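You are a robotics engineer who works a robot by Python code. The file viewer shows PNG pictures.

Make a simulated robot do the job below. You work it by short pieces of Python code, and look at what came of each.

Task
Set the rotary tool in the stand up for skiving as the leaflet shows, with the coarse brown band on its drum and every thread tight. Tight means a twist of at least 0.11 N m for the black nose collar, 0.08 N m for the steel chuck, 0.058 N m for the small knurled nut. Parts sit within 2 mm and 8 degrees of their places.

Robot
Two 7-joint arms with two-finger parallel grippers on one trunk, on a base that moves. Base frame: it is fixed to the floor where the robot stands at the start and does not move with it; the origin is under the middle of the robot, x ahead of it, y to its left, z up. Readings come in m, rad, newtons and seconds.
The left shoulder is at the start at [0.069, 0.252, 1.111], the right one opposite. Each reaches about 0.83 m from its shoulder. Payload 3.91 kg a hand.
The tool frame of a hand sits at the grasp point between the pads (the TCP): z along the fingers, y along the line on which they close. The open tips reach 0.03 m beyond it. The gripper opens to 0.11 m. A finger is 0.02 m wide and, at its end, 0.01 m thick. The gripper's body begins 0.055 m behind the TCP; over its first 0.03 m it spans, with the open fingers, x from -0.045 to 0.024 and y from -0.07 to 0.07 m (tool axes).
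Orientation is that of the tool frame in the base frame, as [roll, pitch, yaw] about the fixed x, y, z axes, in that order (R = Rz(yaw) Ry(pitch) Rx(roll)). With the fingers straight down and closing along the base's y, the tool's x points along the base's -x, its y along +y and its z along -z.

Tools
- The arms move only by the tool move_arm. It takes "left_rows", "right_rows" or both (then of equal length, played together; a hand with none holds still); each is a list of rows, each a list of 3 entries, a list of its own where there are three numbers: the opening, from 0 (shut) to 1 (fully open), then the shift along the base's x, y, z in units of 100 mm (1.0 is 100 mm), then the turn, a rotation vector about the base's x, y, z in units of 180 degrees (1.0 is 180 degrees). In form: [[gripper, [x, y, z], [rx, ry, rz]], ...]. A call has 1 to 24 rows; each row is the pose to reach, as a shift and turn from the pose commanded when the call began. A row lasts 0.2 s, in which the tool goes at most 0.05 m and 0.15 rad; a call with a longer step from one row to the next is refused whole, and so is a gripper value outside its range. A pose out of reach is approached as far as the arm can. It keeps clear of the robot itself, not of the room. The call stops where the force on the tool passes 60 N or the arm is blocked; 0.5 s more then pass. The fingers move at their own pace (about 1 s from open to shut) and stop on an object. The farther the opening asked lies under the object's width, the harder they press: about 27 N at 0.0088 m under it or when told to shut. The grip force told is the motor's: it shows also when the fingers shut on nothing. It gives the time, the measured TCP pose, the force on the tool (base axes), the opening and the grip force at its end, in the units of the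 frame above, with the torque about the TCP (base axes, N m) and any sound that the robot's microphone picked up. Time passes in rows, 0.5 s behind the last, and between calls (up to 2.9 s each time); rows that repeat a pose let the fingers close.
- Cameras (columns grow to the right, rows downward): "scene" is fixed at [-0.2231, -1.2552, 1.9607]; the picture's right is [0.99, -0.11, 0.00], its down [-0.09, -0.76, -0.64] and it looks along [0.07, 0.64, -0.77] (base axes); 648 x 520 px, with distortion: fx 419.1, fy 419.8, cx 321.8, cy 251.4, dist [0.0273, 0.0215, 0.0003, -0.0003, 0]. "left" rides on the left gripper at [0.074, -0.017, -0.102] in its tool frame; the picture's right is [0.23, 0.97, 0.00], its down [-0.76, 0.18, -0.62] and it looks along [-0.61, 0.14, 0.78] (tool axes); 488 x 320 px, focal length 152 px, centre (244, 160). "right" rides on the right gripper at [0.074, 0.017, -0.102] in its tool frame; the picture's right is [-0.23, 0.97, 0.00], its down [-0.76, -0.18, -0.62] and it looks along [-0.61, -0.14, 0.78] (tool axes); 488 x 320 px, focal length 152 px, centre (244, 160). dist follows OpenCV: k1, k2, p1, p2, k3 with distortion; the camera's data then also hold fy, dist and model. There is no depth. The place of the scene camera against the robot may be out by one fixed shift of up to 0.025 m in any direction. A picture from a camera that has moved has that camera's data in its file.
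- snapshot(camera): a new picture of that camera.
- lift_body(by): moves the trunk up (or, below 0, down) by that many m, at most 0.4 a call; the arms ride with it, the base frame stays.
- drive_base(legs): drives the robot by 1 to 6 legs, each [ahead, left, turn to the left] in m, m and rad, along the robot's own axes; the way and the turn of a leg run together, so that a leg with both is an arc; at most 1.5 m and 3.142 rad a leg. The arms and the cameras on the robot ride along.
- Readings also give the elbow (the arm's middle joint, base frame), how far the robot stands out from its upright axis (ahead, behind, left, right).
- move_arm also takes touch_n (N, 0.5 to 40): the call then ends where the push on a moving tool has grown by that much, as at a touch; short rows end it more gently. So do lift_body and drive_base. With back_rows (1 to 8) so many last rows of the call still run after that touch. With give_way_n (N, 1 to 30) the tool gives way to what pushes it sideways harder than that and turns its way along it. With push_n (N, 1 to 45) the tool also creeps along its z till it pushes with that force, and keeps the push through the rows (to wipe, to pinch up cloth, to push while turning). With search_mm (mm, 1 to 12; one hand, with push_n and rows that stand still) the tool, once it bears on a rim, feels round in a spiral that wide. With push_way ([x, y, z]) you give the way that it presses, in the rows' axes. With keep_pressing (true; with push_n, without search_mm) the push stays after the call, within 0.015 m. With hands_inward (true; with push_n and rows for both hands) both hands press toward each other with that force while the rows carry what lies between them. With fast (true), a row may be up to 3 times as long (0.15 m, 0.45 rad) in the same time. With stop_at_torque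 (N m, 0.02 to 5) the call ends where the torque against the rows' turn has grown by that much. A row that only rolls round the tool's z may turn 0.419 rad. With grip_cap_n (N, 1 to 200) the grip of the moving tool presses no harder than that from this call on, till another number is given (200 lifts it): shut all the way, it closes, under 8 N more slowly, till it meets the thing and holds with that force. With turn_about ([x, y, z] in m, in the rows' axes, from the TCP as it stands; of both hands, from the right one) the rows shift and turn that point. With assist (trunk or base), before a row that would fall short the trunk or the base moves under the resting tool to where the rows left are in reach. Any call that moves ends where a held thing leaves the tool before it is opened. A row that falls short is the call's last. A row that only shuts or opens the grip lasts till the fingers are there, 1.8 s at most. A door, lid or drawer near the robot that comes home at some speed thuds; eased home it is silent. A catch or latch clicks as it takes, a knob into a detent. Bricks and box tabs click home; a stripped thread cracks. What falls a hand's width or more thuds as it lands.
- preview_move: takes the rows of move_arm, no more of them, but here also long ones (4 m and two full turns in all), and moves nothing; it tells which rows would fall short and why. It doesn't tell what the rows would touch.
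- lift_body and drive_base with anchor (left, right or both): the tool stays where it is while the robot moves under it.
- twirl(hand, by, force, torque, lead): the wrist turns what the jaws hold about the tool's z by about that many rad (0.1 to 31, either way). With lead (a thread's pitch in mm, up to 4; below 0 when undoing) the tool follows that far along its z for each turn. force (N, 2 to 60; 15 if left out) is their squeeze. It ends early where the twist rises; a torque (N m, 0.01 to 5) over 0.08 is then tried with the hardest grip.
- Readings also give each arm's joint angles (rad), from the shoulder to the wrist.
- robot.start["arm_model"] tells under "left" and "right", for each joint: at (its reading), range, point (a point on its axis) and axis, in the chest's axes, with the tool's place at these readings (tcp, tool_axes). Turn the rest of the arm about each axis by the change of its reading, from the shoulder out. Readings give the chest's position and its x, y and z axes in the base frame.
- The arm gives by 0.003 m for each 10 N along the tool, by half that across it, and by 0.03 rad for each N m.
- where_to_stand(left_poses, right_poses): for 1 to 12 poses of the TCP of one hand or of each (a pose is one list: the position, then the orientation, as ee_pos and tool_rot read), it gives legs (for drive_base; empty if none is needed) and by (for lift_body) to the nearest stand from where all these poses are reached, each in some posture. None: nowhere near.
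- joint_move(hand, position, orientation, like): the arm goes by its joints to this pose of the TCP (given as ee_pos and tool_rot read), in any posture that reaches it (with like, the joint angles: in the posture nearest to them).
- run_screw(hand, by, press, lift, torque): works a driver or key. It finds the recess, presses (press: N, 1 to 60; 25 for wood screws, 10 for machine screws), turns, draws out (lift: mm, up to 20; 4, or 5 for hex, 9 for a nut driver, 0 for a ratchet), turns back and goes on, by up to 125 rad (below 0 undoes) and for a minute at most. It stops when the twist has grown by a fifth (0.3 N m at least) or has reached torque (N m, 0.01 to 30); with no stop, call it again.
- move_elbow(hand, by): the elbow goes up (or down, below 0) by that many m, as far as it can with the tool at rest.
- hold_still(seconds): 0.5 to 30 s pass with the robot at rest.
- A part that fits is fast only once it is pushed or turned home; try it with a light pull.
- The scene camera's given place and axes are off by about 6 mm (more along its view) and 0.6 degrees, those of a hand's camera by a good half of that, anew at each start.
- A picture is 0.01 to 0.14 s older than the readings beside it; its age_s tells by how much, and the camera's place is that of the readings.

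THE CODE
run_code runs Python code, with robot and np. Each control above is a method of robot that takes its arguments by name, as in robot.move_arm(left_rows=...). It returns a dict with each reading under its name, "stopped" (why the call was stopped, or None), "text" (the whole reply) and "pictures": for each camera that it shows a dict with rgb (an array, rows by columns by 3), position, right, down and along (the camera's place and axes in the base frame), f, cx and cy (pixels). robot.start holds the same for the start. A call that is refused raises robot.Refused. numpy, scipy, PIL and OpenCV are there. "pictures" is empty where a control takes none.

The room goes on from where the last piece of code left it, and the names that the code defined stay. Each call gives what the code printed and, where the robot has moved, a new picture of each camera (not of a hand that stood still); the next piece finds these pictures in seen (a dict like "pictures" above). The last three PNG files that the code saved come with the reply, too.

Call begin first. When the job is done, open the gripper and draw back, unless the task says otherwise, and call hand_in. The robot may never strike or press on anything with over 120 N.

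Request:
begin()

```text
The code runs in /workdir/runs/start0.
t: 0.0
left_ee_pos: [0.4286, 0.0585, 1.1782]
left_tool_rot: [-3.141, 0.002, 3.141]
left_wrist_force: [0.2, 0.1, 0.4]
left_torque: [0.0, 0.0, -0.01]
left_opening: 0.1101
left_gripper_force: 0.1
left_joint angles: [2.546, 0.353, -1.372, 1.634, 2.056, -1.878, 1.403]
left_elbow: [0.3525, 0.3384, 1.2628]
right_ee_pos: [0.3319, -0.2767, 1.2535]
right_tool_rot: [-3.141, -0.001, -3.141]
right_wrist_force: [0.2, 0.5, -0.5]
right_torque: [0.05, 0.01, -0.02]
right_opening: 0.1101
right_gripper_force: 0.0
right_joint angles: [0.354, 2.306, 0.887, 1.888, -0.642, 1.815, -2.299]
right_elbow: [0.1249, -0.4825, 1.3458]
trunk travel left (down, up): [-0.375, 0.139]
robot x, y, heading: [0.0005, -0.0006, -0.001]
stands out: [0.473, 0.3, 0.406, 0.563]
chest position: [0.0507, -0.0001, 1.1206]
chest axes: [[0.8749, 0.0, -0.4843], [0.0, 1.0, 0.0], [0.4843, 0.0, 0.8749]]
at 0 s; pictures: scene, right, left
```

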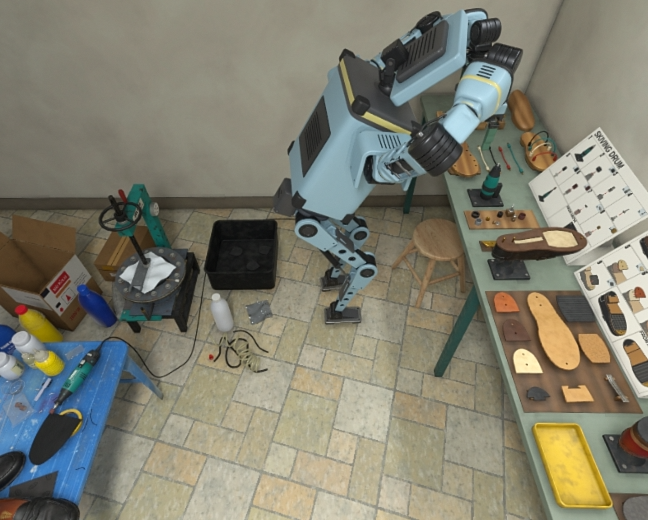

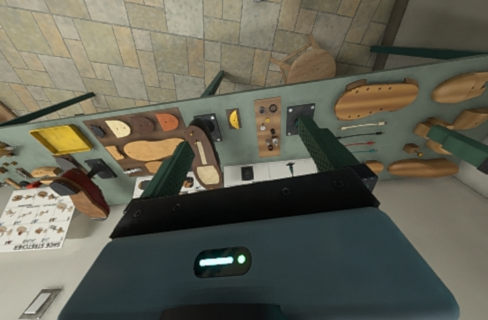

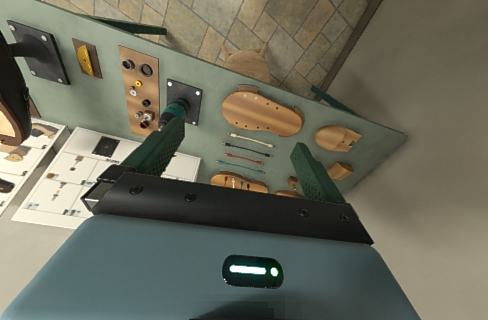

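```python
import numpy as np, cv2
from PIL import Image
s=robot.start
for k,v in s.items():
    if k not in('pictures','text'): print(k,v)
for c,p in s['pictures'].items():
    print(c,{k:v for k,v in p.items() if k!='rgb'})
im=Image.fromarray(s['pictures']['scene']['rgb'])
im.crop((430,100,648,300)).resize((1308,1200),Image.LANCZOS).save('a.png')
```

```text
stopped None
t 0.0
left_ee_pos [0.4286, 0.0585, 1.1782]
left_tool_rot [-3.141, 0.002, 3.141]
left_wrist_force [0.2, 0.1, 0.4]
left_torque [0.0, 0.0, -0.01]
left_opening 0.1101
left_gripper_force 0.1
left_joint angles [2.546, 0.353, -1.372, 1.634, 2.056, -1.878, 1.403]
left_elbow [0.3525, 0.3384, 1.2628]
right_ee_pos [0.3319, -0.2767, 1.2535]
right_tool_rot [-3.141, -0.001, -3.141]
right_wrist_force [0.2, 0.5, -0.5]
right_torque [0.05, 0.01, -0.02]
right_opening 0.1101
right_gripper_force 0.0
right_joint angles [0.354, 2.306, 0.887, 1.888, -0.642, 1.815, -2.299]
right_elbow [0.1249, -0.4825, 1.3458]
trunk travel left (down, up) [-0.375, 0.139]
robot x, y, heading [0.0005, -0.0006, -0.001]
stands out [0.473, 0.3, 0.406, 0.563]
chest position [0.0507, -0.0001, 1.1206]
chest axes [[0.8749, 0.0, -0.4843], [0.0, 1.0, 0.0], [0.4843, 0.0, 0.8749]]
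arm_model {'left': {'at': [2.54609, 0.35221, -1.37131, 1.6338, 2.05617, -1.87797, 1.40359], 'range': [[-1.15192, 2.96706], [-0.40143, 2.56563], [-2.56563, 2.56563], [0.03491, 2.51327], [-2.86234, 2.86234], [-2.00713, 2.00713], [-3.00197, 3.00197]], 'point': [[0.02, 0.182, 0.0], [0.02, 0.252, 0.0], [0.0726, 0.2864, 0.0776], [0.196, 0.3392, 0.2703], [0.2111, 0.2554, 0.3279], [0.2095, 0.0591, 0.3992], [0.2361, 0.0591, 0.3511]], 'axis': [[0.0, -1.0, 0.0], [-0.8278, 0.0, 0.561], [-0.5266, -0.345, -0.777], [0.8497, -0.1861, -0.4933], [0.0076, 0.9399, -0.3414], [-0.8627, -0.1664, -0.4775], [-0.4843, 0.0001, 0.8749]], 'slides': [False, False, False, False, False, False, False], 'tcp': [0.3015, 0.059, 0.233], 'tool_axes': [[-0.8749, -0.0001, -0.4843], [0.0, 1.0, -0.0001], [0.4843, -0.0001, -0.8749]]}, 'right': {'at': [0.3536, 2.30575, 0.8861, 1.88827, -0.64176, 1.81479, -2.29773], 'range': [[-1.15192, 2.96706], [-0.40143, 2.56563], [-2.56563, 2.56563], [0.03491, 2.51327], [-2.86234, 2.86234], [-2.00713, 2.00713], [-3.00197, 3.00197]], 'point': [[0.02, -0.182, 0.0], [0.02, -0.252, 0.0], [-0.0032, -0.3261, 0.0628], [-0.0454, -0.4833, 0.2321], [-0.0044, -0.4283, 0.3086], [0.089, -0.2769, 0.4181], [0.1156, -0.2768, 0.3699]], 'axis': [[0.0, -1.0, 0.0], [-0.9381, 0.0, -0.3462], [-0.2322, -0.7419, 0.6291], [-0.8892, 0.424, 0.1719], [0.4471, 0.7251, 0.5238], [-0.6539, 0.6645, -0.3617], [0.4842, 0.0003, -0.8749]], 'slides': [False, False, False, False, False, False, False], 'tcp': [0.181, -0.2768, 0.2518], 'tool_axes': [[-0.8749, -0.0001, -0.4842], [-0.0002, 1.0, 0.0002], [0.4842, 0.0003, -0.8749]]}}
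scene {'position': array([-0.2231, -1.2552,  1.9607]), 'right': array([ 0.9937, -0.1119,  0.    ]), 'down': array([-0.0857, -0.7613, -0.6428]), 'along': array([ 0.0719,  0.6387, -0.7661]), 'f': 419.1, 'cx': 321.8, 'cy': 251.4, 'fy': 419.8, 'dist': array([ 0.0273,  0.0215,  0.0003, -0.0003,  0.    ]), 'model': 'radial', 'age_s': 0.041}
right {'position': array([ 0.2588, -0.2616,  1.3544]), 'right': array([0.2265, 0.974 , 0.0015]), 'down': array([ 0.7623, -0.1782,  0.6223]), 'along': array([ 0.6063, -0.1398, -0.7828]), 'f': 152.4, 'cx': 244.0, 'cy': 160.0, 'age_s': 0.029}
left {'position': array([0.3547, 0.0418, 1.2797]), 'right': array([-0.2281,  0.9736,  0.0011]), 'down': array([0.7619, 0.1778, 0.6228]), 'along': array([ 0.6062,  0.1429, -0.7824]), 'f': 152.4, 'cx': 244.0, 'cy': 160.0, 'age_s': 0.034}
at 0 s; pictures: a.png
```

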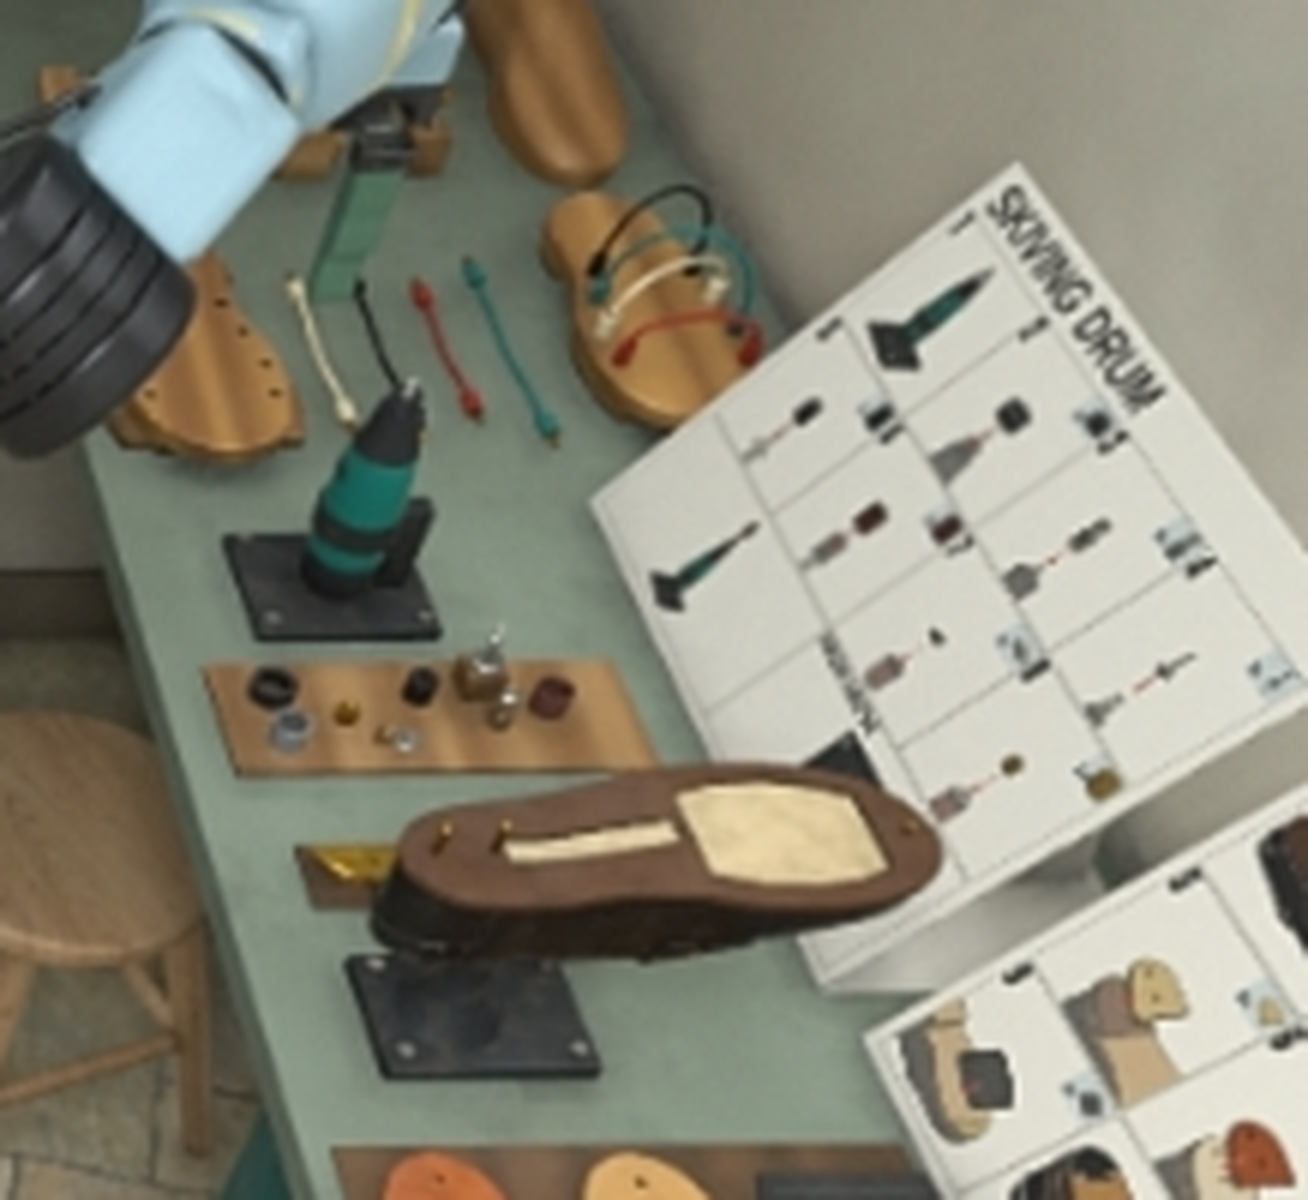

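```python
from scipy.spatial.transform import Rotation as Rot
np.set_printoptions(precision=4,suppress=True,linewidth=160)
def ray(p,u,v):
    if 'dist' in p:
        K=np.array([[p['f'],0,p['cx']],[0,p['fy'],p['cy']],[0,0,1]])
        x,y=cv2.undistortPoints(np.array([[[u,v]]],float),K,np.array(p['dist']))[0,0]
    else:
        x,y=(u-p['cx'])/p['f'],(v-p['cy'])/p['f']
    d=np.array(p['along'])+x*np.array(p['right'])+y*np.array(p['down'])
    return np.array(p['position']),d/np.linalg.norm(d)
def proj(p,X):
    d=np.asarray(X,float)-np.array(p['position'])
    z=d@np.array(p['along']);x=d@np.array(p['right'])/z;y=d@np.array(p['down'])/z
    if 'dist' in p:
        k1,k2,p1,p2,k3=p['dist'];r2=x*x+y*y;s=1+k1*r2+k2*r2*r2
        x,y=x*s+2*p1*x*y+p2*(r2+2*x*x),y*s+p1*(r2+2*y*y)+2*p2*x*y
        return np.stack([p['cx']+p['f']*x,p['cy']+p['fy']*y],-1)
    return np.stack([p['cx']+p['f']*x,p['cy']+p['f']*y],-1)
def tri(obs):
    A=np.zeros((3,3));b=np.zeros(3)
    for p,u,v in obs:
        o,d=ray(p,u,v);M=np.eye(3)-np.outer(d,d);A+=M;b+=M@o
    X=np.linalg.solve(A,b)
    return X,[np.round(proj(p,X)-[u,v],1) for p,u,v in obs]
def onz(p,u,v,z):
    o,d=ray(p,u,v);return o+d*(z-o[2])/d[2]
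def zoom(p,box,s,name,grid=10):
    from PIL import ImageDraw
    x0,y0,x1,y1=[int(b) for b in box]
    im=Image.fromarray(p['rgb']).crop((x0,y0,x1,y1)).resize(((x1-x0)*s,(y1-y0)*s),Image.BICUBIC)
    d=ImageDraw.Draw(im)
    if grid:
        for x in range((x0//grid+1)*grid,x1,grid):
            d.line([((x-x0+.5)*s,0),((x-x0+.5)*s,8)],fill=(255,255,0));d.text(((x-x0+.5)*s+2,8),str(x),fill=(255,255,0))
        for y in range((y0//grid+1)*grid,y1,grid):
            d.line([(0,(y-y0+.5)*s),(8,(y-y0+.5)*s)],fill=(255,255,0));d.text((10,(y-y0+.5)*s-5),str(y),fill=(255,255,0))
    if name: im.save(name)
    return im
P0=s['pictures']
zoom(P0['left'],(100,30,230,160),8,'a.png')
zoom(P0['right'],(210,80,340,200),8,'b.png')
zoom(P0['scene'],(450,140,570,260),8,'c.png')
```

```text
at 0 s; pictures: a.png, b.png, c.png
```

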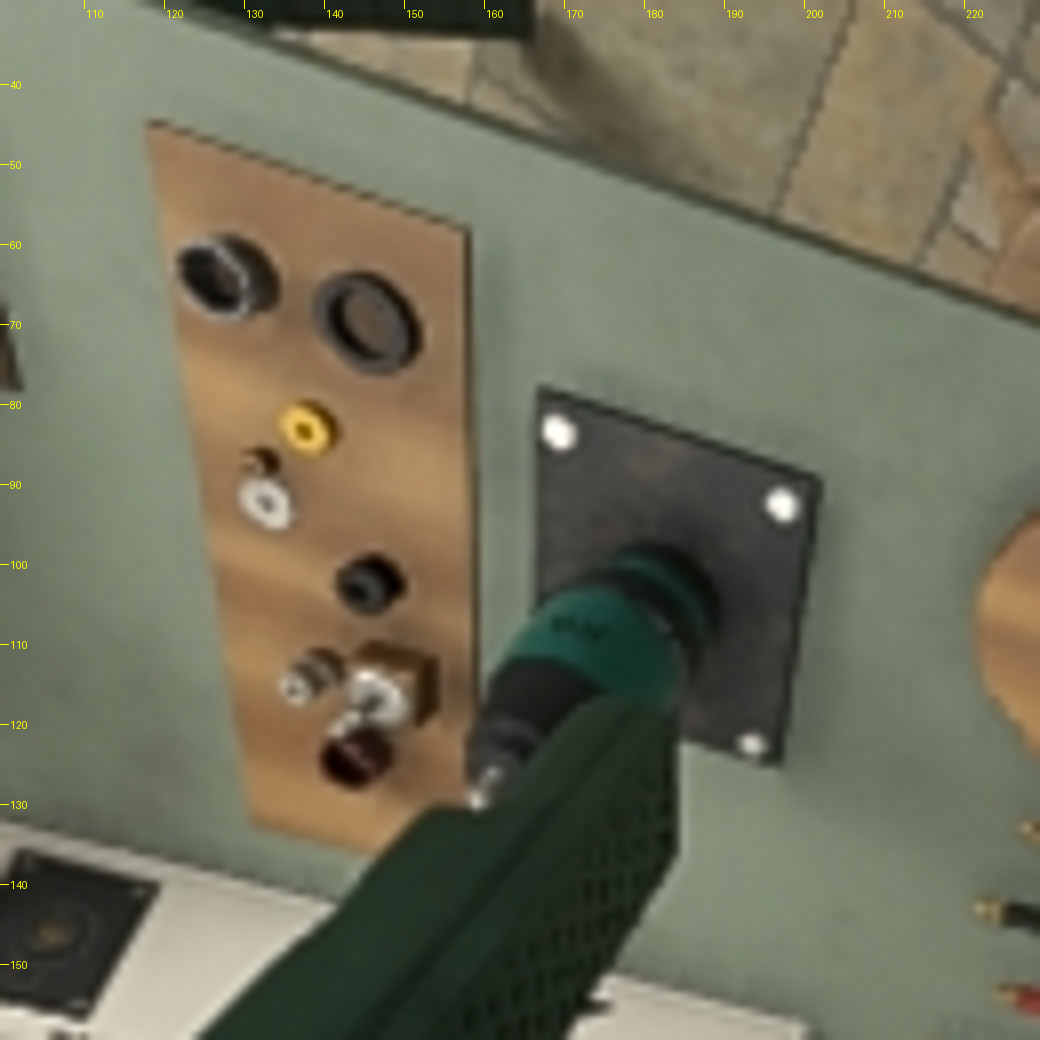

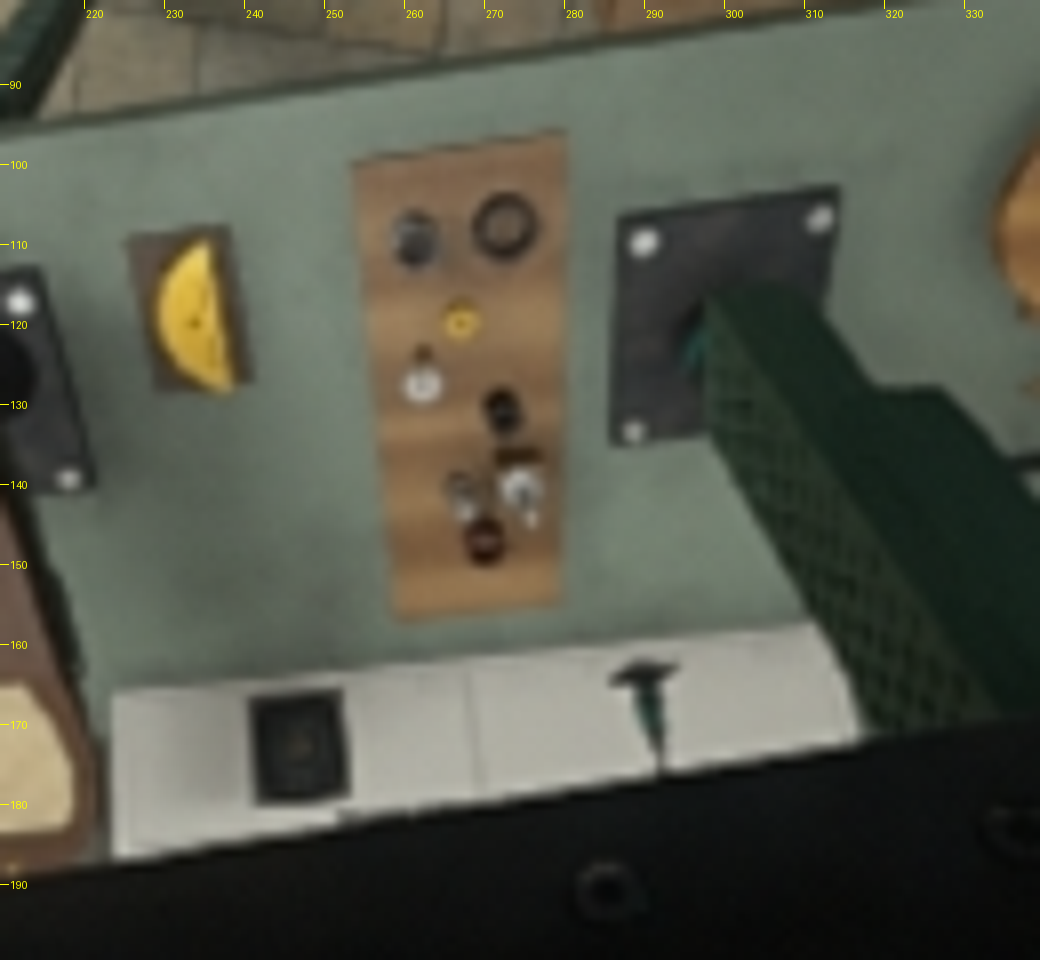

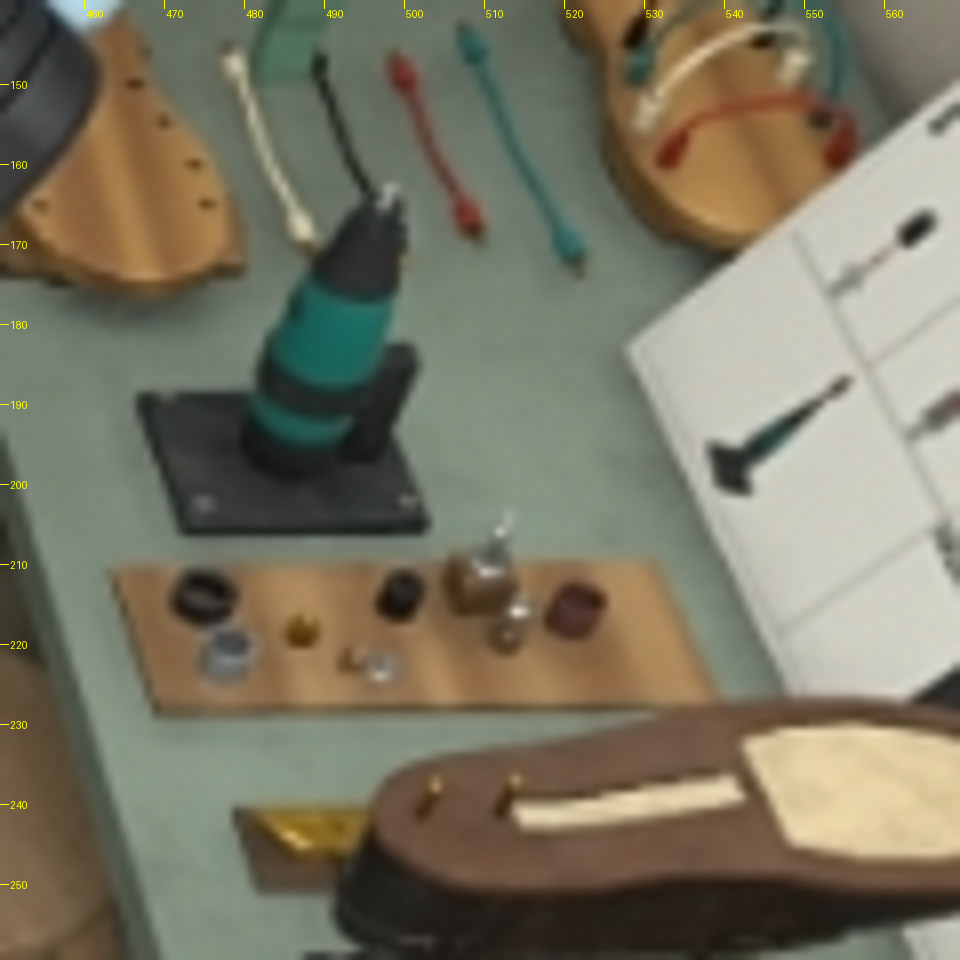

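```python
L,R_,S=P0['left'],P0['right'],P0['scene']
for n,o in dict(
 board_nr=[(L,117.5,44.5),(R_,253.3,99.8),(S,469,228.5)],
 board_nl=[(L,158,58.3),(R_,280,95.8),(S,463,210.5)],
 board_fr=[(L,131,132.5),(R_,259,157),(S,539.5,228)],
 brass=[(L,137.5,83),(R_,267,119.7),(S,487.3,217.8)],
 washer=[(L,132.7,92.2),(R_,262.2,127.6),(S,497,222.6)],
 screw=[(L,169.2,83.4),(R_,290,109.6),(S,475,202.2)],
 screw2=[(L,197.2,92.6),(R_,312,106.8)],
 tip=[(L,159.3,129.3),(S,498.3,163.2)],
 leaf_bl=[(R_,311,157.5),(S,527.8,183)],
 leaf_br=[(R_,223.5,166),(S,567.5,265.5)],
 ).items():
    print(n,tri(o), tri(o[:2])[0])
```

```text
board_nr (array([ 0.4331, -0.2595,  0.8173]), [array([-3.2, -1.8]), array([2.5, 1.7]), array([-1.4,  1.5])]) [ 0.4364 -0.2677  0.7922]
board_nl (array([ 0.4407, -0.1673,  0.8179]), [array([-2.9, -1.3]), array([3. , 1.7]), array([-1.4,  1.7])]) [ 0.4449 -0.1725  0.7886]
board_fr (array([ 0.6899, -0.2834,  0.811 ]), [array([-1.6,  0. ]), array([1.7, 1.7]), array([-2.4,  2.1])]) [ 0.6992 -0.2907  0.7898]
brass (array([ 0.5117, -0.2236,  0.8266]), [array([-2.6, -0.6]), array([2.4, 1.6]), array([-1.8,  1.8])]) [ 0.5177 -0.2303  0.8017]
washer (array([ 0.5429, -0.2456,  0.8196]), [array([-2.5, -0.6]), array([2.3, 1.6]), array([-1.8,  1.8])]) [ 0.5503 -0.2532  0.7946]
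screw (array([ 0.4928, -0.1391,  0.8285]), [array([-2.4, -0.5]), array([2.7, 1.9]), array([-2. ,  1.9])]) [ 0.4983 -0.1426  0.8012]
screw2 (array([ 0.5059, -0.0639,  0.8004]), [array([ 0.3, -0.8]), array([-0.1,  0.7])]) [ 0.5059 -0.0639  0.8004]
tip (array([ 0.5491, -0.1006,  0.986 ]), [array([-0.7,  2.7]), array([-1.7,  0.8])]) [ 0.5491 -0.1006  0.986 ]
leaf_bl (array([ 0.7231, -0.0703,  0.8428]), [array([0.6, 2.8]), array([-3.1,  1.8])]) [ 0.7231 -0.0703  0.8428]
leaf_br (array([ 0.7023, -0.4615,  0.8154]), [array([0.3, 2.1]), array([-3.1,  1.3])]) [ 0.7023 -0.4615  0.8154]
at 0 s; pictures: none, as the robot has not moved
```

```python
pts=[([0.4364,-0.2677,0.7922],(469,228.5)),([0.4449,-0.1725,0.7886],(463,210.5)),([0.6992,-0.2907,0.7898],(539.5,228)),([0.5177,-0.2303,0.8017],(487.3,217.8)),([0.5503,-0.2532,0.7946],(497,222.6)),([0.4983,-0.1426,0.8012],(475,202.2))]
from scipy.optimize import least_squares
def shifted(p,d):
    q=dict(p);q['position']=np.array(p['position'])+d;return q
r=least_squares(lambda d:np.concatenate([np.concatenate([proj(shifted(S,d),X)-uv for X,uv in pts]),d*40]),np.zeros(3));print(r.x,r.fun)
S2=shifted(S,r.x)
bl=onz(S2,527.8,183,0.79);br=onz(S2,567.5,265.5,0.79);print(bl,br)
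e=(br-bl)/np.linalg.norm(br-bl)
o,d=ray(S2,599.5,127);t=((bl-o)@e)/(d@e);tl=o+d*t;print(tl)
print(tri([(L,159.3,129.3),(S2,498.3,163.2)]))
st={'r':s,'g':{'left':1.0,'right':1.0}}
def upd(r):
    st['r']=r;return r
def pose(h):
    r=st['r'];return np.array(r[h+'_ee_pos']),Rot.from_euler('xyz',r[h+'_tool_rot'])
def brief(r,h):
    print('t',r['t'],'stop',r['stopped'],h,'pos',r[h+'_ee_pos'],'rot',r[h+'_tool_rot'],'F',r[h+'_wrist_force'],'T',r[h+'_torque'],'open',r[h+'_opening'],'gf',r[h+'_gripper_force'])
    for l in r['text'].split('\n'):
        if any(w in l.lower() for w in ('sound','heard','microph','short','click','thud')): print('  >>',l)
def mkrows(dp,rv,g,step=0.04,astep=0.13,n=None):
    dp=np.asarray(dp,float);rv=np.asarray(rv,float)
    if n is None: n=max(1,int(np.ceil(max(np.linalg.norm(dp)/step,np.linalg.norm(rv)/astep))))
    return [[g,list(dp*10*(i+1)/n),list(rv/np.pi*(i+1)/n)] for i in range(n)]
def rel(h,dp=(0,0,0),rv=(0,0,0),g=None,step=0.04,astep=0.13,hold=0,quiet=False,**kw):
    if g is None:g=st['g'][h]
    st['g'][h]=g
    dp=np.asarray(dp,float);rv=np.asarray(rv,float)
    n=max(1,int(np.ceil(max(np.linalg.norm(dp)/step,np.linalg.norm(rv)/astep))))
    k=int(np.ceil(n/(24-hold)))
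    for j in range(k):
        rows=mkrows(dp/k,rv/k,g,step,astep)
        if j==k-1: rows+= [rows[-1]]*hold
        r=upd(robot.move_arm(**{h+'_rows':rows},**kw))
        if r['stopped']:break
    if not quiet or r['stopped']: brief(r,h)
    return r
def go(h,p=None,R=None,g=None,**kw):
    p0,R0=pose(h)
    dp=np.zeros(3) if p is None else np.asarray(p)-p0
    rv=np.zeros(3) if R is None else (R*R0.inv()).as_rotvec()
    return rel(h,dp,rv,g,**kw)
def prev(h,p,R):
    p0,R0=pose(h)
    rows=mkrows(np.asarray(p)-p0,(R*R0.inv()).as_rotvec(),st['g'][h],0.06,0.25)
    print(robot.preview_move(**{h+'_rows':rows})['text'])
DOWN=Rot.from_euler('xyz',[np.pi,0,np.pi])
def Rd(yaw=0,tilt=0):
    # tilt>0: fingers lean forward (deg), then yaw about z (deg)
    return Rot.from_euler('z',yaw,degrees=True)*Rot.from_euler('y',-tilt,degrees=True)*DOWN
print(Rd(0,40).as_matrix())
```

```text
[-0.0094 -0.0224 -0.017 ] [ 0.0875 -0.0826 -0.2653  0.6066  0.2359 -0.5205  0.066  -0.0482  0.4325  0.0833 -0.6373  0.1649 -0.3774 -0.8955 -0.6816]
[ 0.761  -0.0454  0.79  ] [ 0.7128 -0.4738  0.79  ]
[ 0.9142 -0.0627  1.0503]
(array([ 0.5555, -0.1096,  0.9615]), [array([ 0.2, -0.8]), array([ 0.5, -0.2])])
[[-0.766   0.      0.6428]
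 [ 0.      1.      0.    ]
 [-0.6428  0.     -0.766 ]]
at 0 s; pictures: none, as the robot has not moved
```

```python
print(tri([(R_,211,188),(S2,582,238.5)]))
for z in (0.95,1.0): print(onz(S2,555,227,z),onz(S2,497,240,z))
prev('right',[0.62,-0.25,1.12],Rd(0,35))
prev('right',[0.70,-0.25,1.06],Rd(0,40))
```

```text
(array([ 0.6748, -0.4907,  0.9542]), [array([-0. , -0.2]), array([ 0.3, -0.1])])
[ 0.6184 -0.4313  0.95  ] [ 0.4145 -0.4643  0.95  ]
[ 0.5756 -0.4739  1.    ] [ 0.382  -0.5053  1.    ]
every row is in reach
every row is in reach
at 0 s; pictures: scene
```

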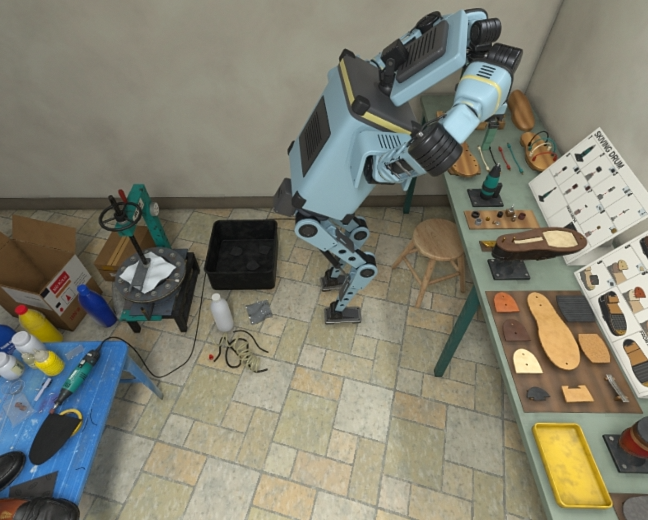

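```python
r=go('right',[0.66,-0.27,1.08],Rd(0,40))
print(r['text'])
p=r['pictures']['right']
Image.fromarray(p['rgb']).rotate(180).resize((1464,960),Image.BICUBIC).save('a.png')
```

```text
t 2.5 stop None right pos [0.6599, -0.2716, 1.078] rot [-3.14, 0.698, -3.141] F [1.1, 0.1, -0.1] T [0.01, 0.01, 0.02] open 0.1101 gf 0.1
t: 2.5
left_ee_pos: [0.4287, 0.0584, 1.1782]
left_tool_rot: [-3.141, 0.002, 3.141]
left_wrist_force: [-0.8, -0.5, 0.1]
left_torque: [0.02, 0.0, 0.03]
left_opening: 0.1101
left_gripper_force: 0.1
left_joint angles: [2.548, 0.351, -1.37, 1.634, 2.056, -1.88, 1.403]
left_elbow: [0.3525, 0.3384, 1.2628]
right_ee_pos: [0.6599, -0.2716, 1.078]
right_tool_rot: [-3.14, 0.698, -3.141]
right_wrist_force: [1.1, 0.1, -0.1]
right_torque: [0.01, 0.01, 0.02]
right_opening: 0.1101
right_gripper_force: 0.1
right_joint angles: [-0.356, 2.452, 0.867, 1.634, -1.613, 0.876, -2.185]
right_elbow: [0.287, -0.4485, 1.2731]
right joints allow a turn about the tool's z of: [5.236, -0.698]
trunk travel left (down, up): [-0.375, 0.139]
robot x, y, heading: [0.0005, -0.0006, -0.001]
stands out: [0.686, 0.3, 0.406, 0.527]
chest position: [0.0508, -0.0001, 1.1202]
chest axes: [[0.8746, -0.0001, -0.4849], [0.0001, 1.0, 0.0], [0.4849, 0.0, 0.8746]]
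Traceback (most recent call last):
  File "code6", line 4, in <module>
    p=r['pictures']['right']
      ~~~~~~~~~~~~~^^^^^^^^^
KeyError: 'right'
at 2 s; pictures: scene, right
```

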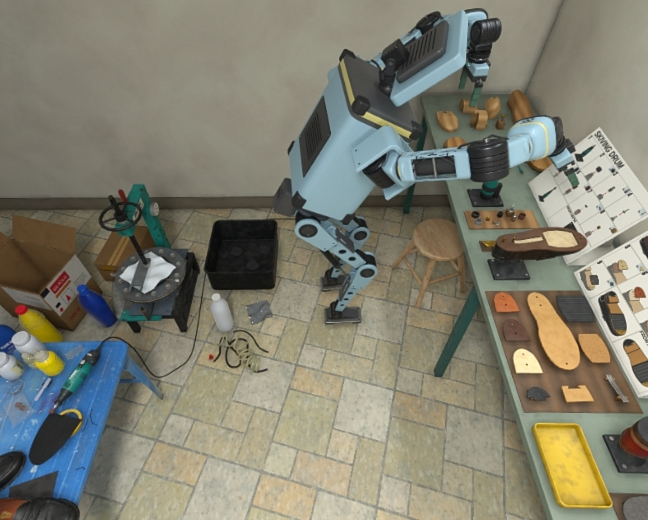

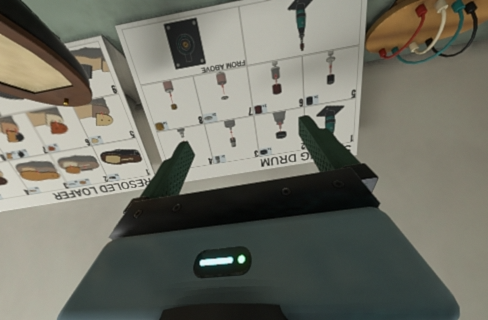

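```python
def snap(c):
    r=robot.snapshot(camera=c); return r['pictures'][c]
p1=seen['right']
Image.fromarray(p1['rgb']).crop((100,0,380,190)).rotate(180).resize((1400,950),Image.BICUBIC).save('a.png')
print(tri([(p1,116,25),(R_,223.5,166)]),tri([(p1,116,25),(S2,567.5,265.5)]))
zoom(p1,(100,0,380,190),5,'b.png')
```

```text
(array([ 0.7147, -0.4711,  0.7866]), [array([-0.2, -1.5]), array([-0.1,  0.4])]) (array([ 0.7155, -0.472 ,  0.7876]), [array([-0.2, -0.4]), array([ 0.2, -0. ])])
at 2 s; pictures: a.png, b.png
```

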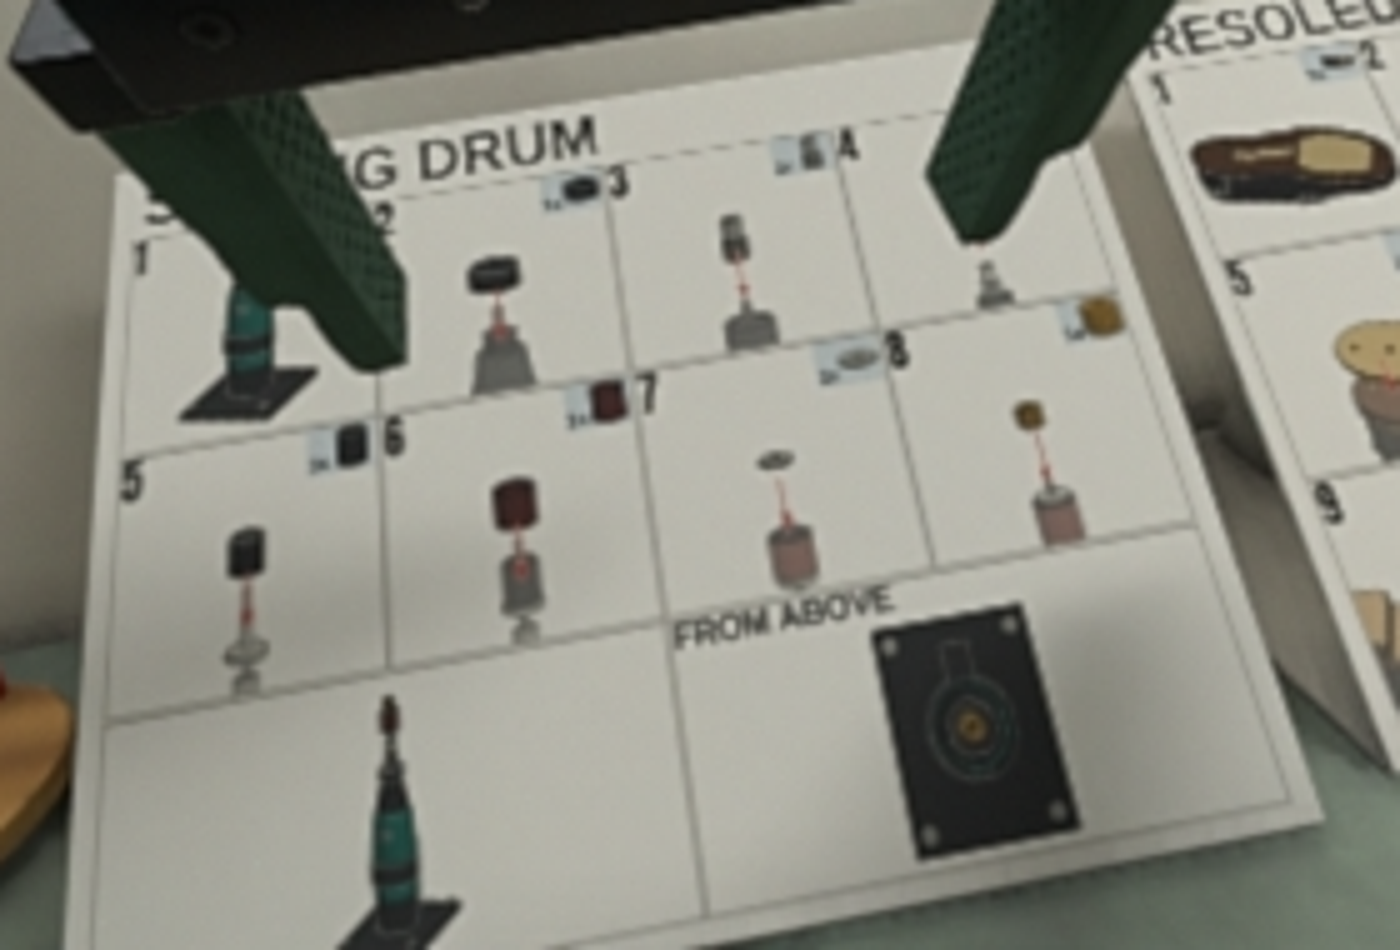

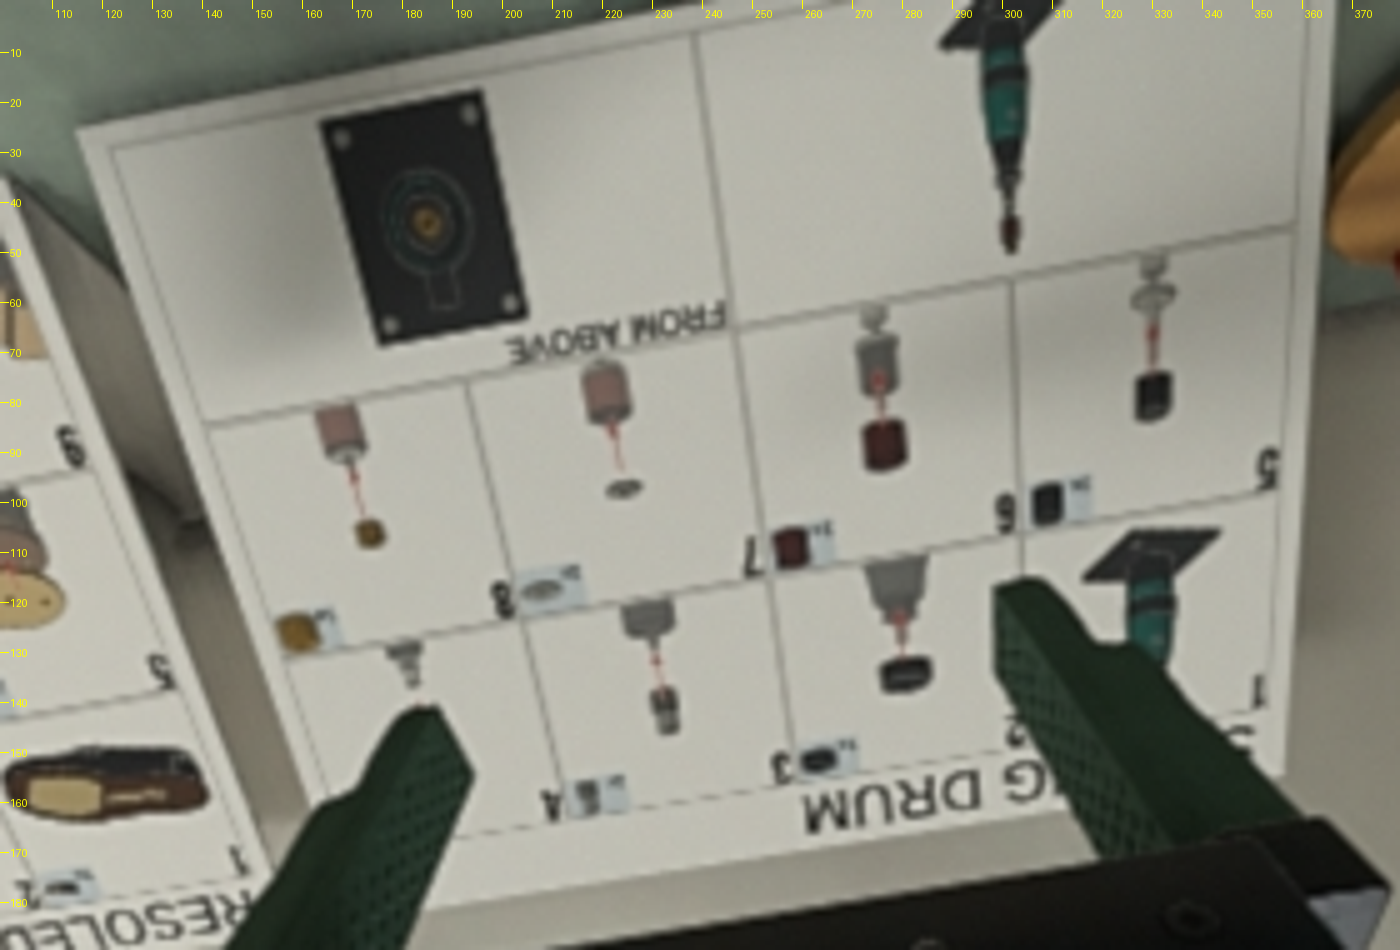

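```python
TL,e_=tri([(p1,356.5,154),(S2,599.5,127)]);print(TL,e_)
BR=np.array([0.715,-0.472,0.788]);BL=np.array([0.761,-0.045,0.788])
nrm=np.cross(BR-BL,TL-BL);nrm/=np.linalg.norm(nrm);print(nrm)
def onleaf(p,u,v):
    o,d=ray(p,u,v);return o+d*((BL-o)@nrm)/(d@nrm)
cells={1:(330,125),2:(280,130),3:(231,137),4:(184,145),5:(330,75),6:(276,82),7:(222,90),8:(170,98)}
C={k:onleaf(p1,*v) for k,v in cells.items()};print(C)
```

```text
[ 0.9077 -0.063   1.0574] [array([-3.1, -1. ]), array([-0.7, -1.5])]
[-0.8717  0.0939  0.4809]
{1: array([ 0.8684, -0.111 ,  0.9956]), 2: array([ 0.8539, -0.2157,  0.9897]), 3: array([ 0.8415, -0.3206,  0.9877]), 4: array([ 0.8306, -0.4242,  0.9882]), 5: array([ 0.8226, -0.1062,  0.9116]), 6: array([ 0.8093, -0.21  ,  0.9077]), 7: array([ 0.7965, -0.3161,  0.9053]), 8: array([ 0.7842, -0.4207,  0.9034])}
at 2 s; pictures: none, as the robot has not moved
```

```python
def rect(p,name,w=0.44,h=0.32,sc=3200):
    ex=(BR-BL)/np.linalg.norm(BR-BL);ey=np.cross(nrm,ex)
    if ey[2]<0:ey=-ey
    xs=np.arange(int(w*sc))/sc;ys=h-np.arange(int(h*sc))/sc
    X=BL+xs[None,:,None]*ex+ys[:,None,None]*ey
    uv=proj(p,X).astype(np.float32)
    out=cv2.remap(p['rgb'],uv[...,0],uv[...,1],cv2.INTER_CUBIC)
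    Image.fromarray(out).save(name)
Rl=Rd(-6,55);zt=Rl.as_matrix()[:,2]
def lookleaf(X,name):
    t=X+nrm*0.085
    go('right',t,Rl)
    p=snap('right');rect(p,name);return p
pa=lookleaf(np.array([0.85,-0.20,0.99]),'a.png')
pb=lookleaf(np.array([0.835,-0.345,0.99]),'b.png')
```

```text
t 3.9 stop None right pos [0.7401, -0.2194, 1.0475] rot [3.14, 0.88, 3.068] F [0.6, -0.7, 0.3] T [0.04, 0.0, 0.01] open 0.1101 gf 0.0
  >> right hand out of reach, approached as far as the arm can: row 3 (row 3: joint 2 at its end (1 is at the shoulder); short by 0.011 m and 0.017 rad)
t 5.1 stop None right pos [0.7583, -0.3335, 1.0321] rot [-3.141, 0.957, 3.039] F [0.7, 0.6, 0.3] T [0.04, 0.0, -0.01] open 0.1101 gf 0.0
at 5 s; pictures: scene, right, a.png, b.png
```

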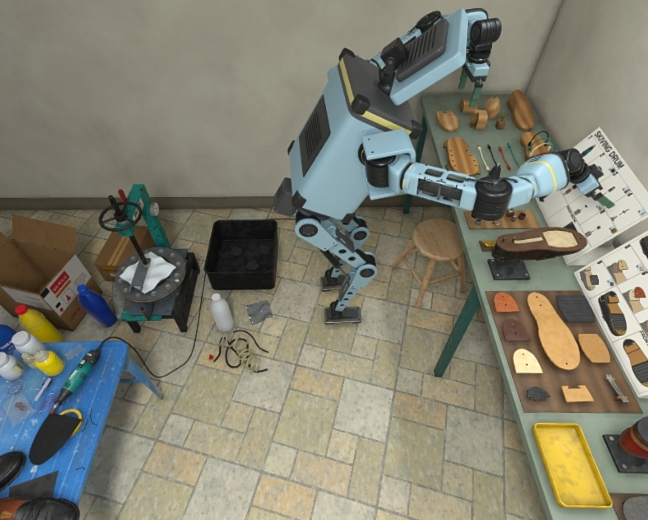

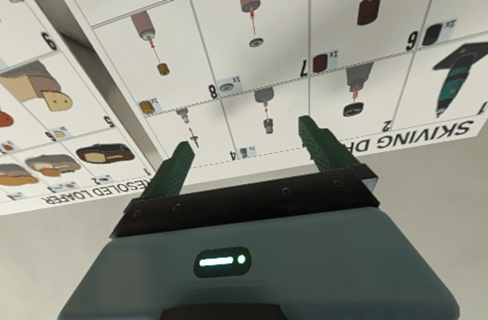

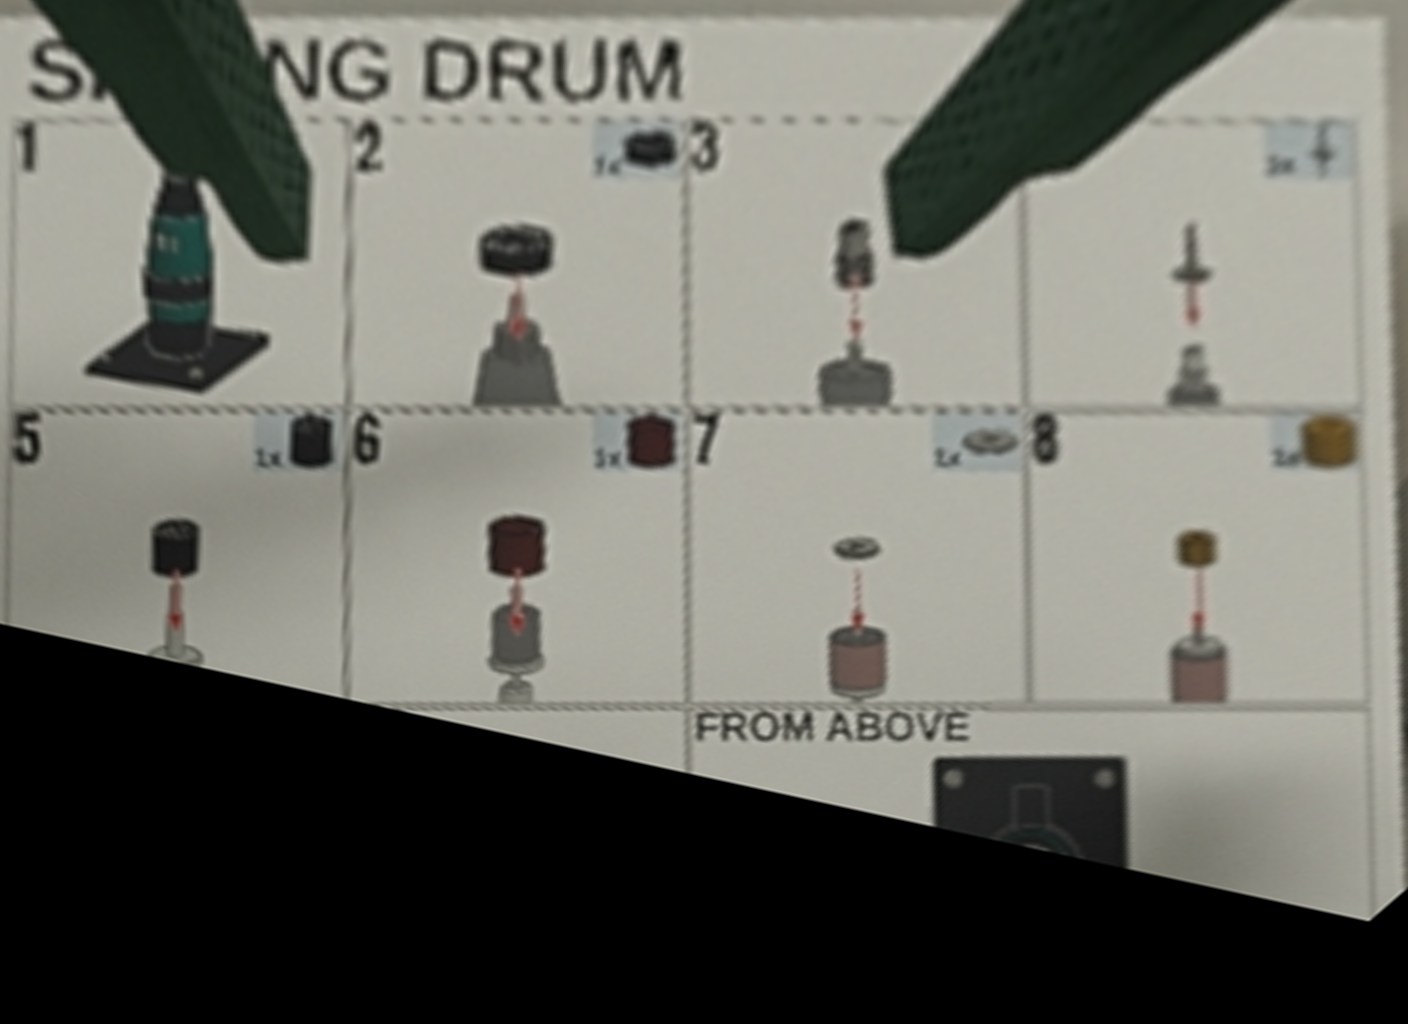

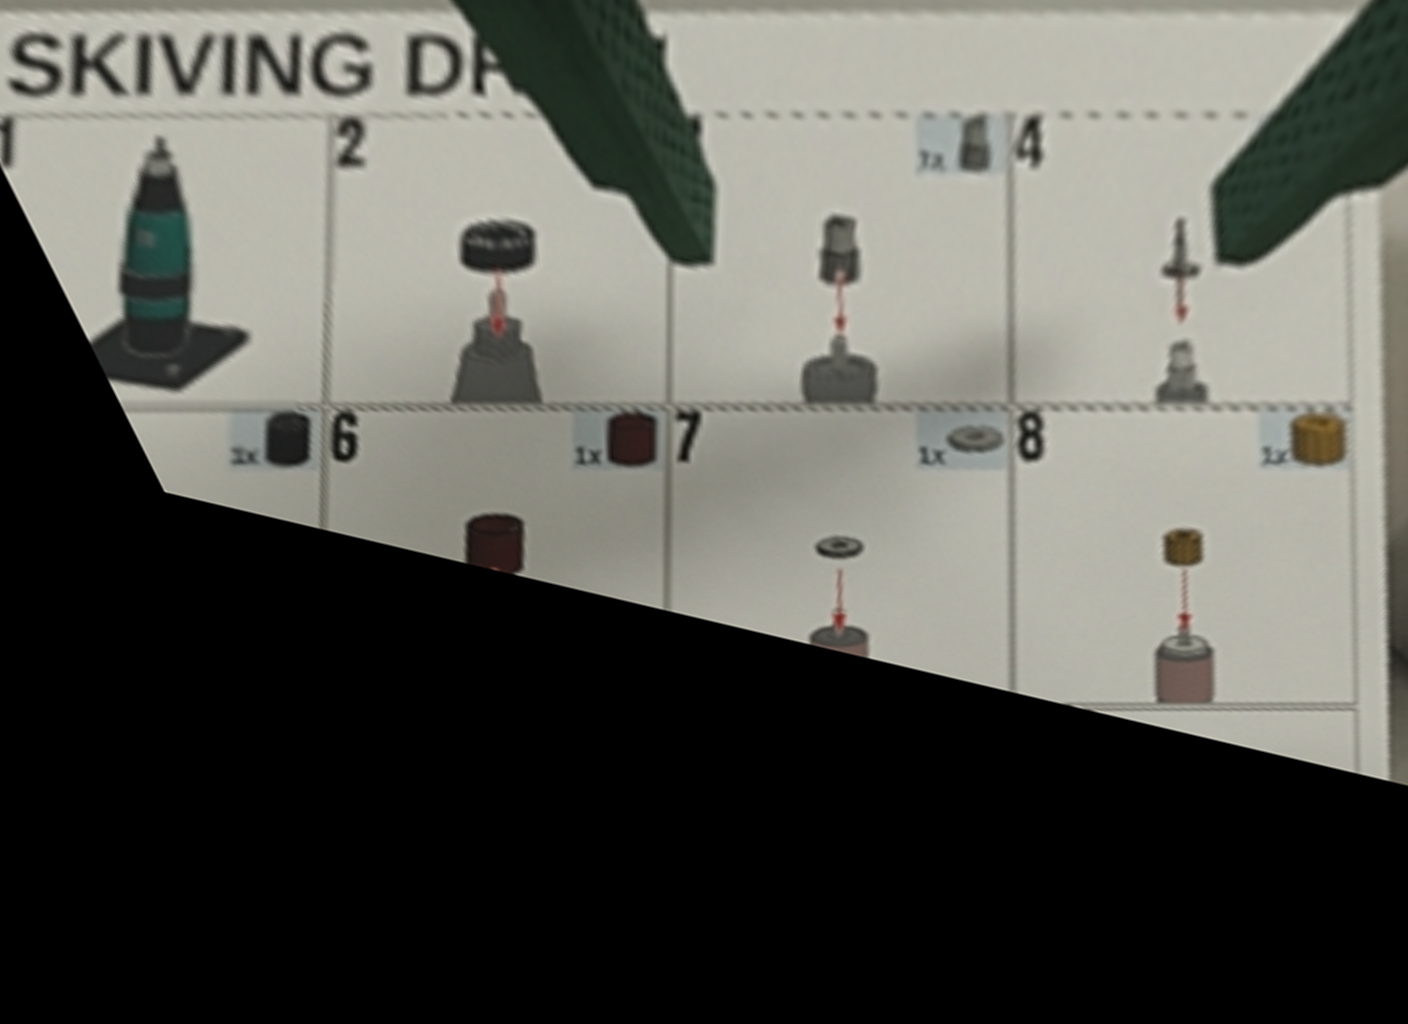

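```python
go('right',[0.62,-0.30,1.09],Rd(0,20))
r=go('right',[0.56,-0.27,0.98],Rd(0,0))
print(r['text'])
V=[]
def view(h='right'):
    r=robot.snapshot(camera=h);p=dict(r['pictures'][h]);p['tcp'],p['R']=pose(h);p['h']=h;V.append(p);return p
p=view()
print({k:v for k,v in p.items() if k!='rgb'})
zoom(p,(180,0,400,170),6,'a.png')
```

```text
t 6.5 stop None right pos [0.6184, -0.3019, 1.0887] rot [3.14, 0.35, -3.137] F [-0.3, -0.8, 0.0] T [-0.02, -0.02, -0.01] open 0.1101 gf 0.1
t 7.8 stop None right pos [0.5604, -0.2689, 0.98] rot [-3.135, -0.005, 3.14] F [-0.1, 0.0, 0.2] T [0.01, -0.02, -0.01] open 0.1101 gf 0.0
t: 7.8
left_ee_pos: [0.4287, 0.0587, 1.178]
left_tool_rot: [-3.141, 0.002, 3.141]
left_wrist_force: [-1.0, -0.2, -0.4]
left_torque: [-0.02, 0.01, -0.02]
left_opening: 0.1101
left_gripper_force: 0.0
left_joint angles: [2.55, 0.351, -1.367, 1.63, 2.058, -1.883, 1.405]
left_elbow: [0.3546, 0.3383, 1.2592]
right_ee_pos: [0.5604, -0.2689, 0.98]
right_tool_rot: [-3.135, -0.005, 3.14]
right_wrist_force: [-0.1, 0.0, 0.2]
right_torque: [0.01, -0.02, -0.01]
right_opening: 0.1101
right_gripper_force: 0.0
right_joint angles: [-0.819, 2.37, 1.391, 1.566, -1.398, 1.571, -2.36]
right_elbow: [0.3217, -0.4657, 1.1648]
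right joints allow a turn about the tool's z of: [5.411, -0.524]
trunk travel left (down, up): [-0.375, 0.139]
robot x, y, heading: [0.0005, -0.0006, -0.001]
stands out: [0.614, 0.3, 0.406, 0.536]
chest position: [0.0513, 0.0007, 1.1186]
chest axes: [[0.8735, -0.0001, -0.4868], [0.0, 1.0, -0.0001], [0.4868, 0.0001, 0.8735]]
{'position': array([ 0.4881, -0.2521,  1.0805]), 'right': array([ 0.2287,  0.9735, -0.0074]), 'down': array([ 0.7642, -0.1748,  0.6208]), 'along': array([ 0.603 , -0.1476, -0.7839]), 'f': 152.4, 'cx': 244.0, 'cy': 160.0, 'age_s': 0.024, 'tcp': array([ 0.5604, -0.2689,  0.98  ]), 'R': Rotation.from_matrix(array([[-1.    ,  0.0016, -0.005 ],
                            [ 0.0016,  1.    , -0.0066],
                            [ 0.005 , -0.0066, -1.    ]])), 'h': 'right'}
at 8 s; pictures: scene, right, a.png
```

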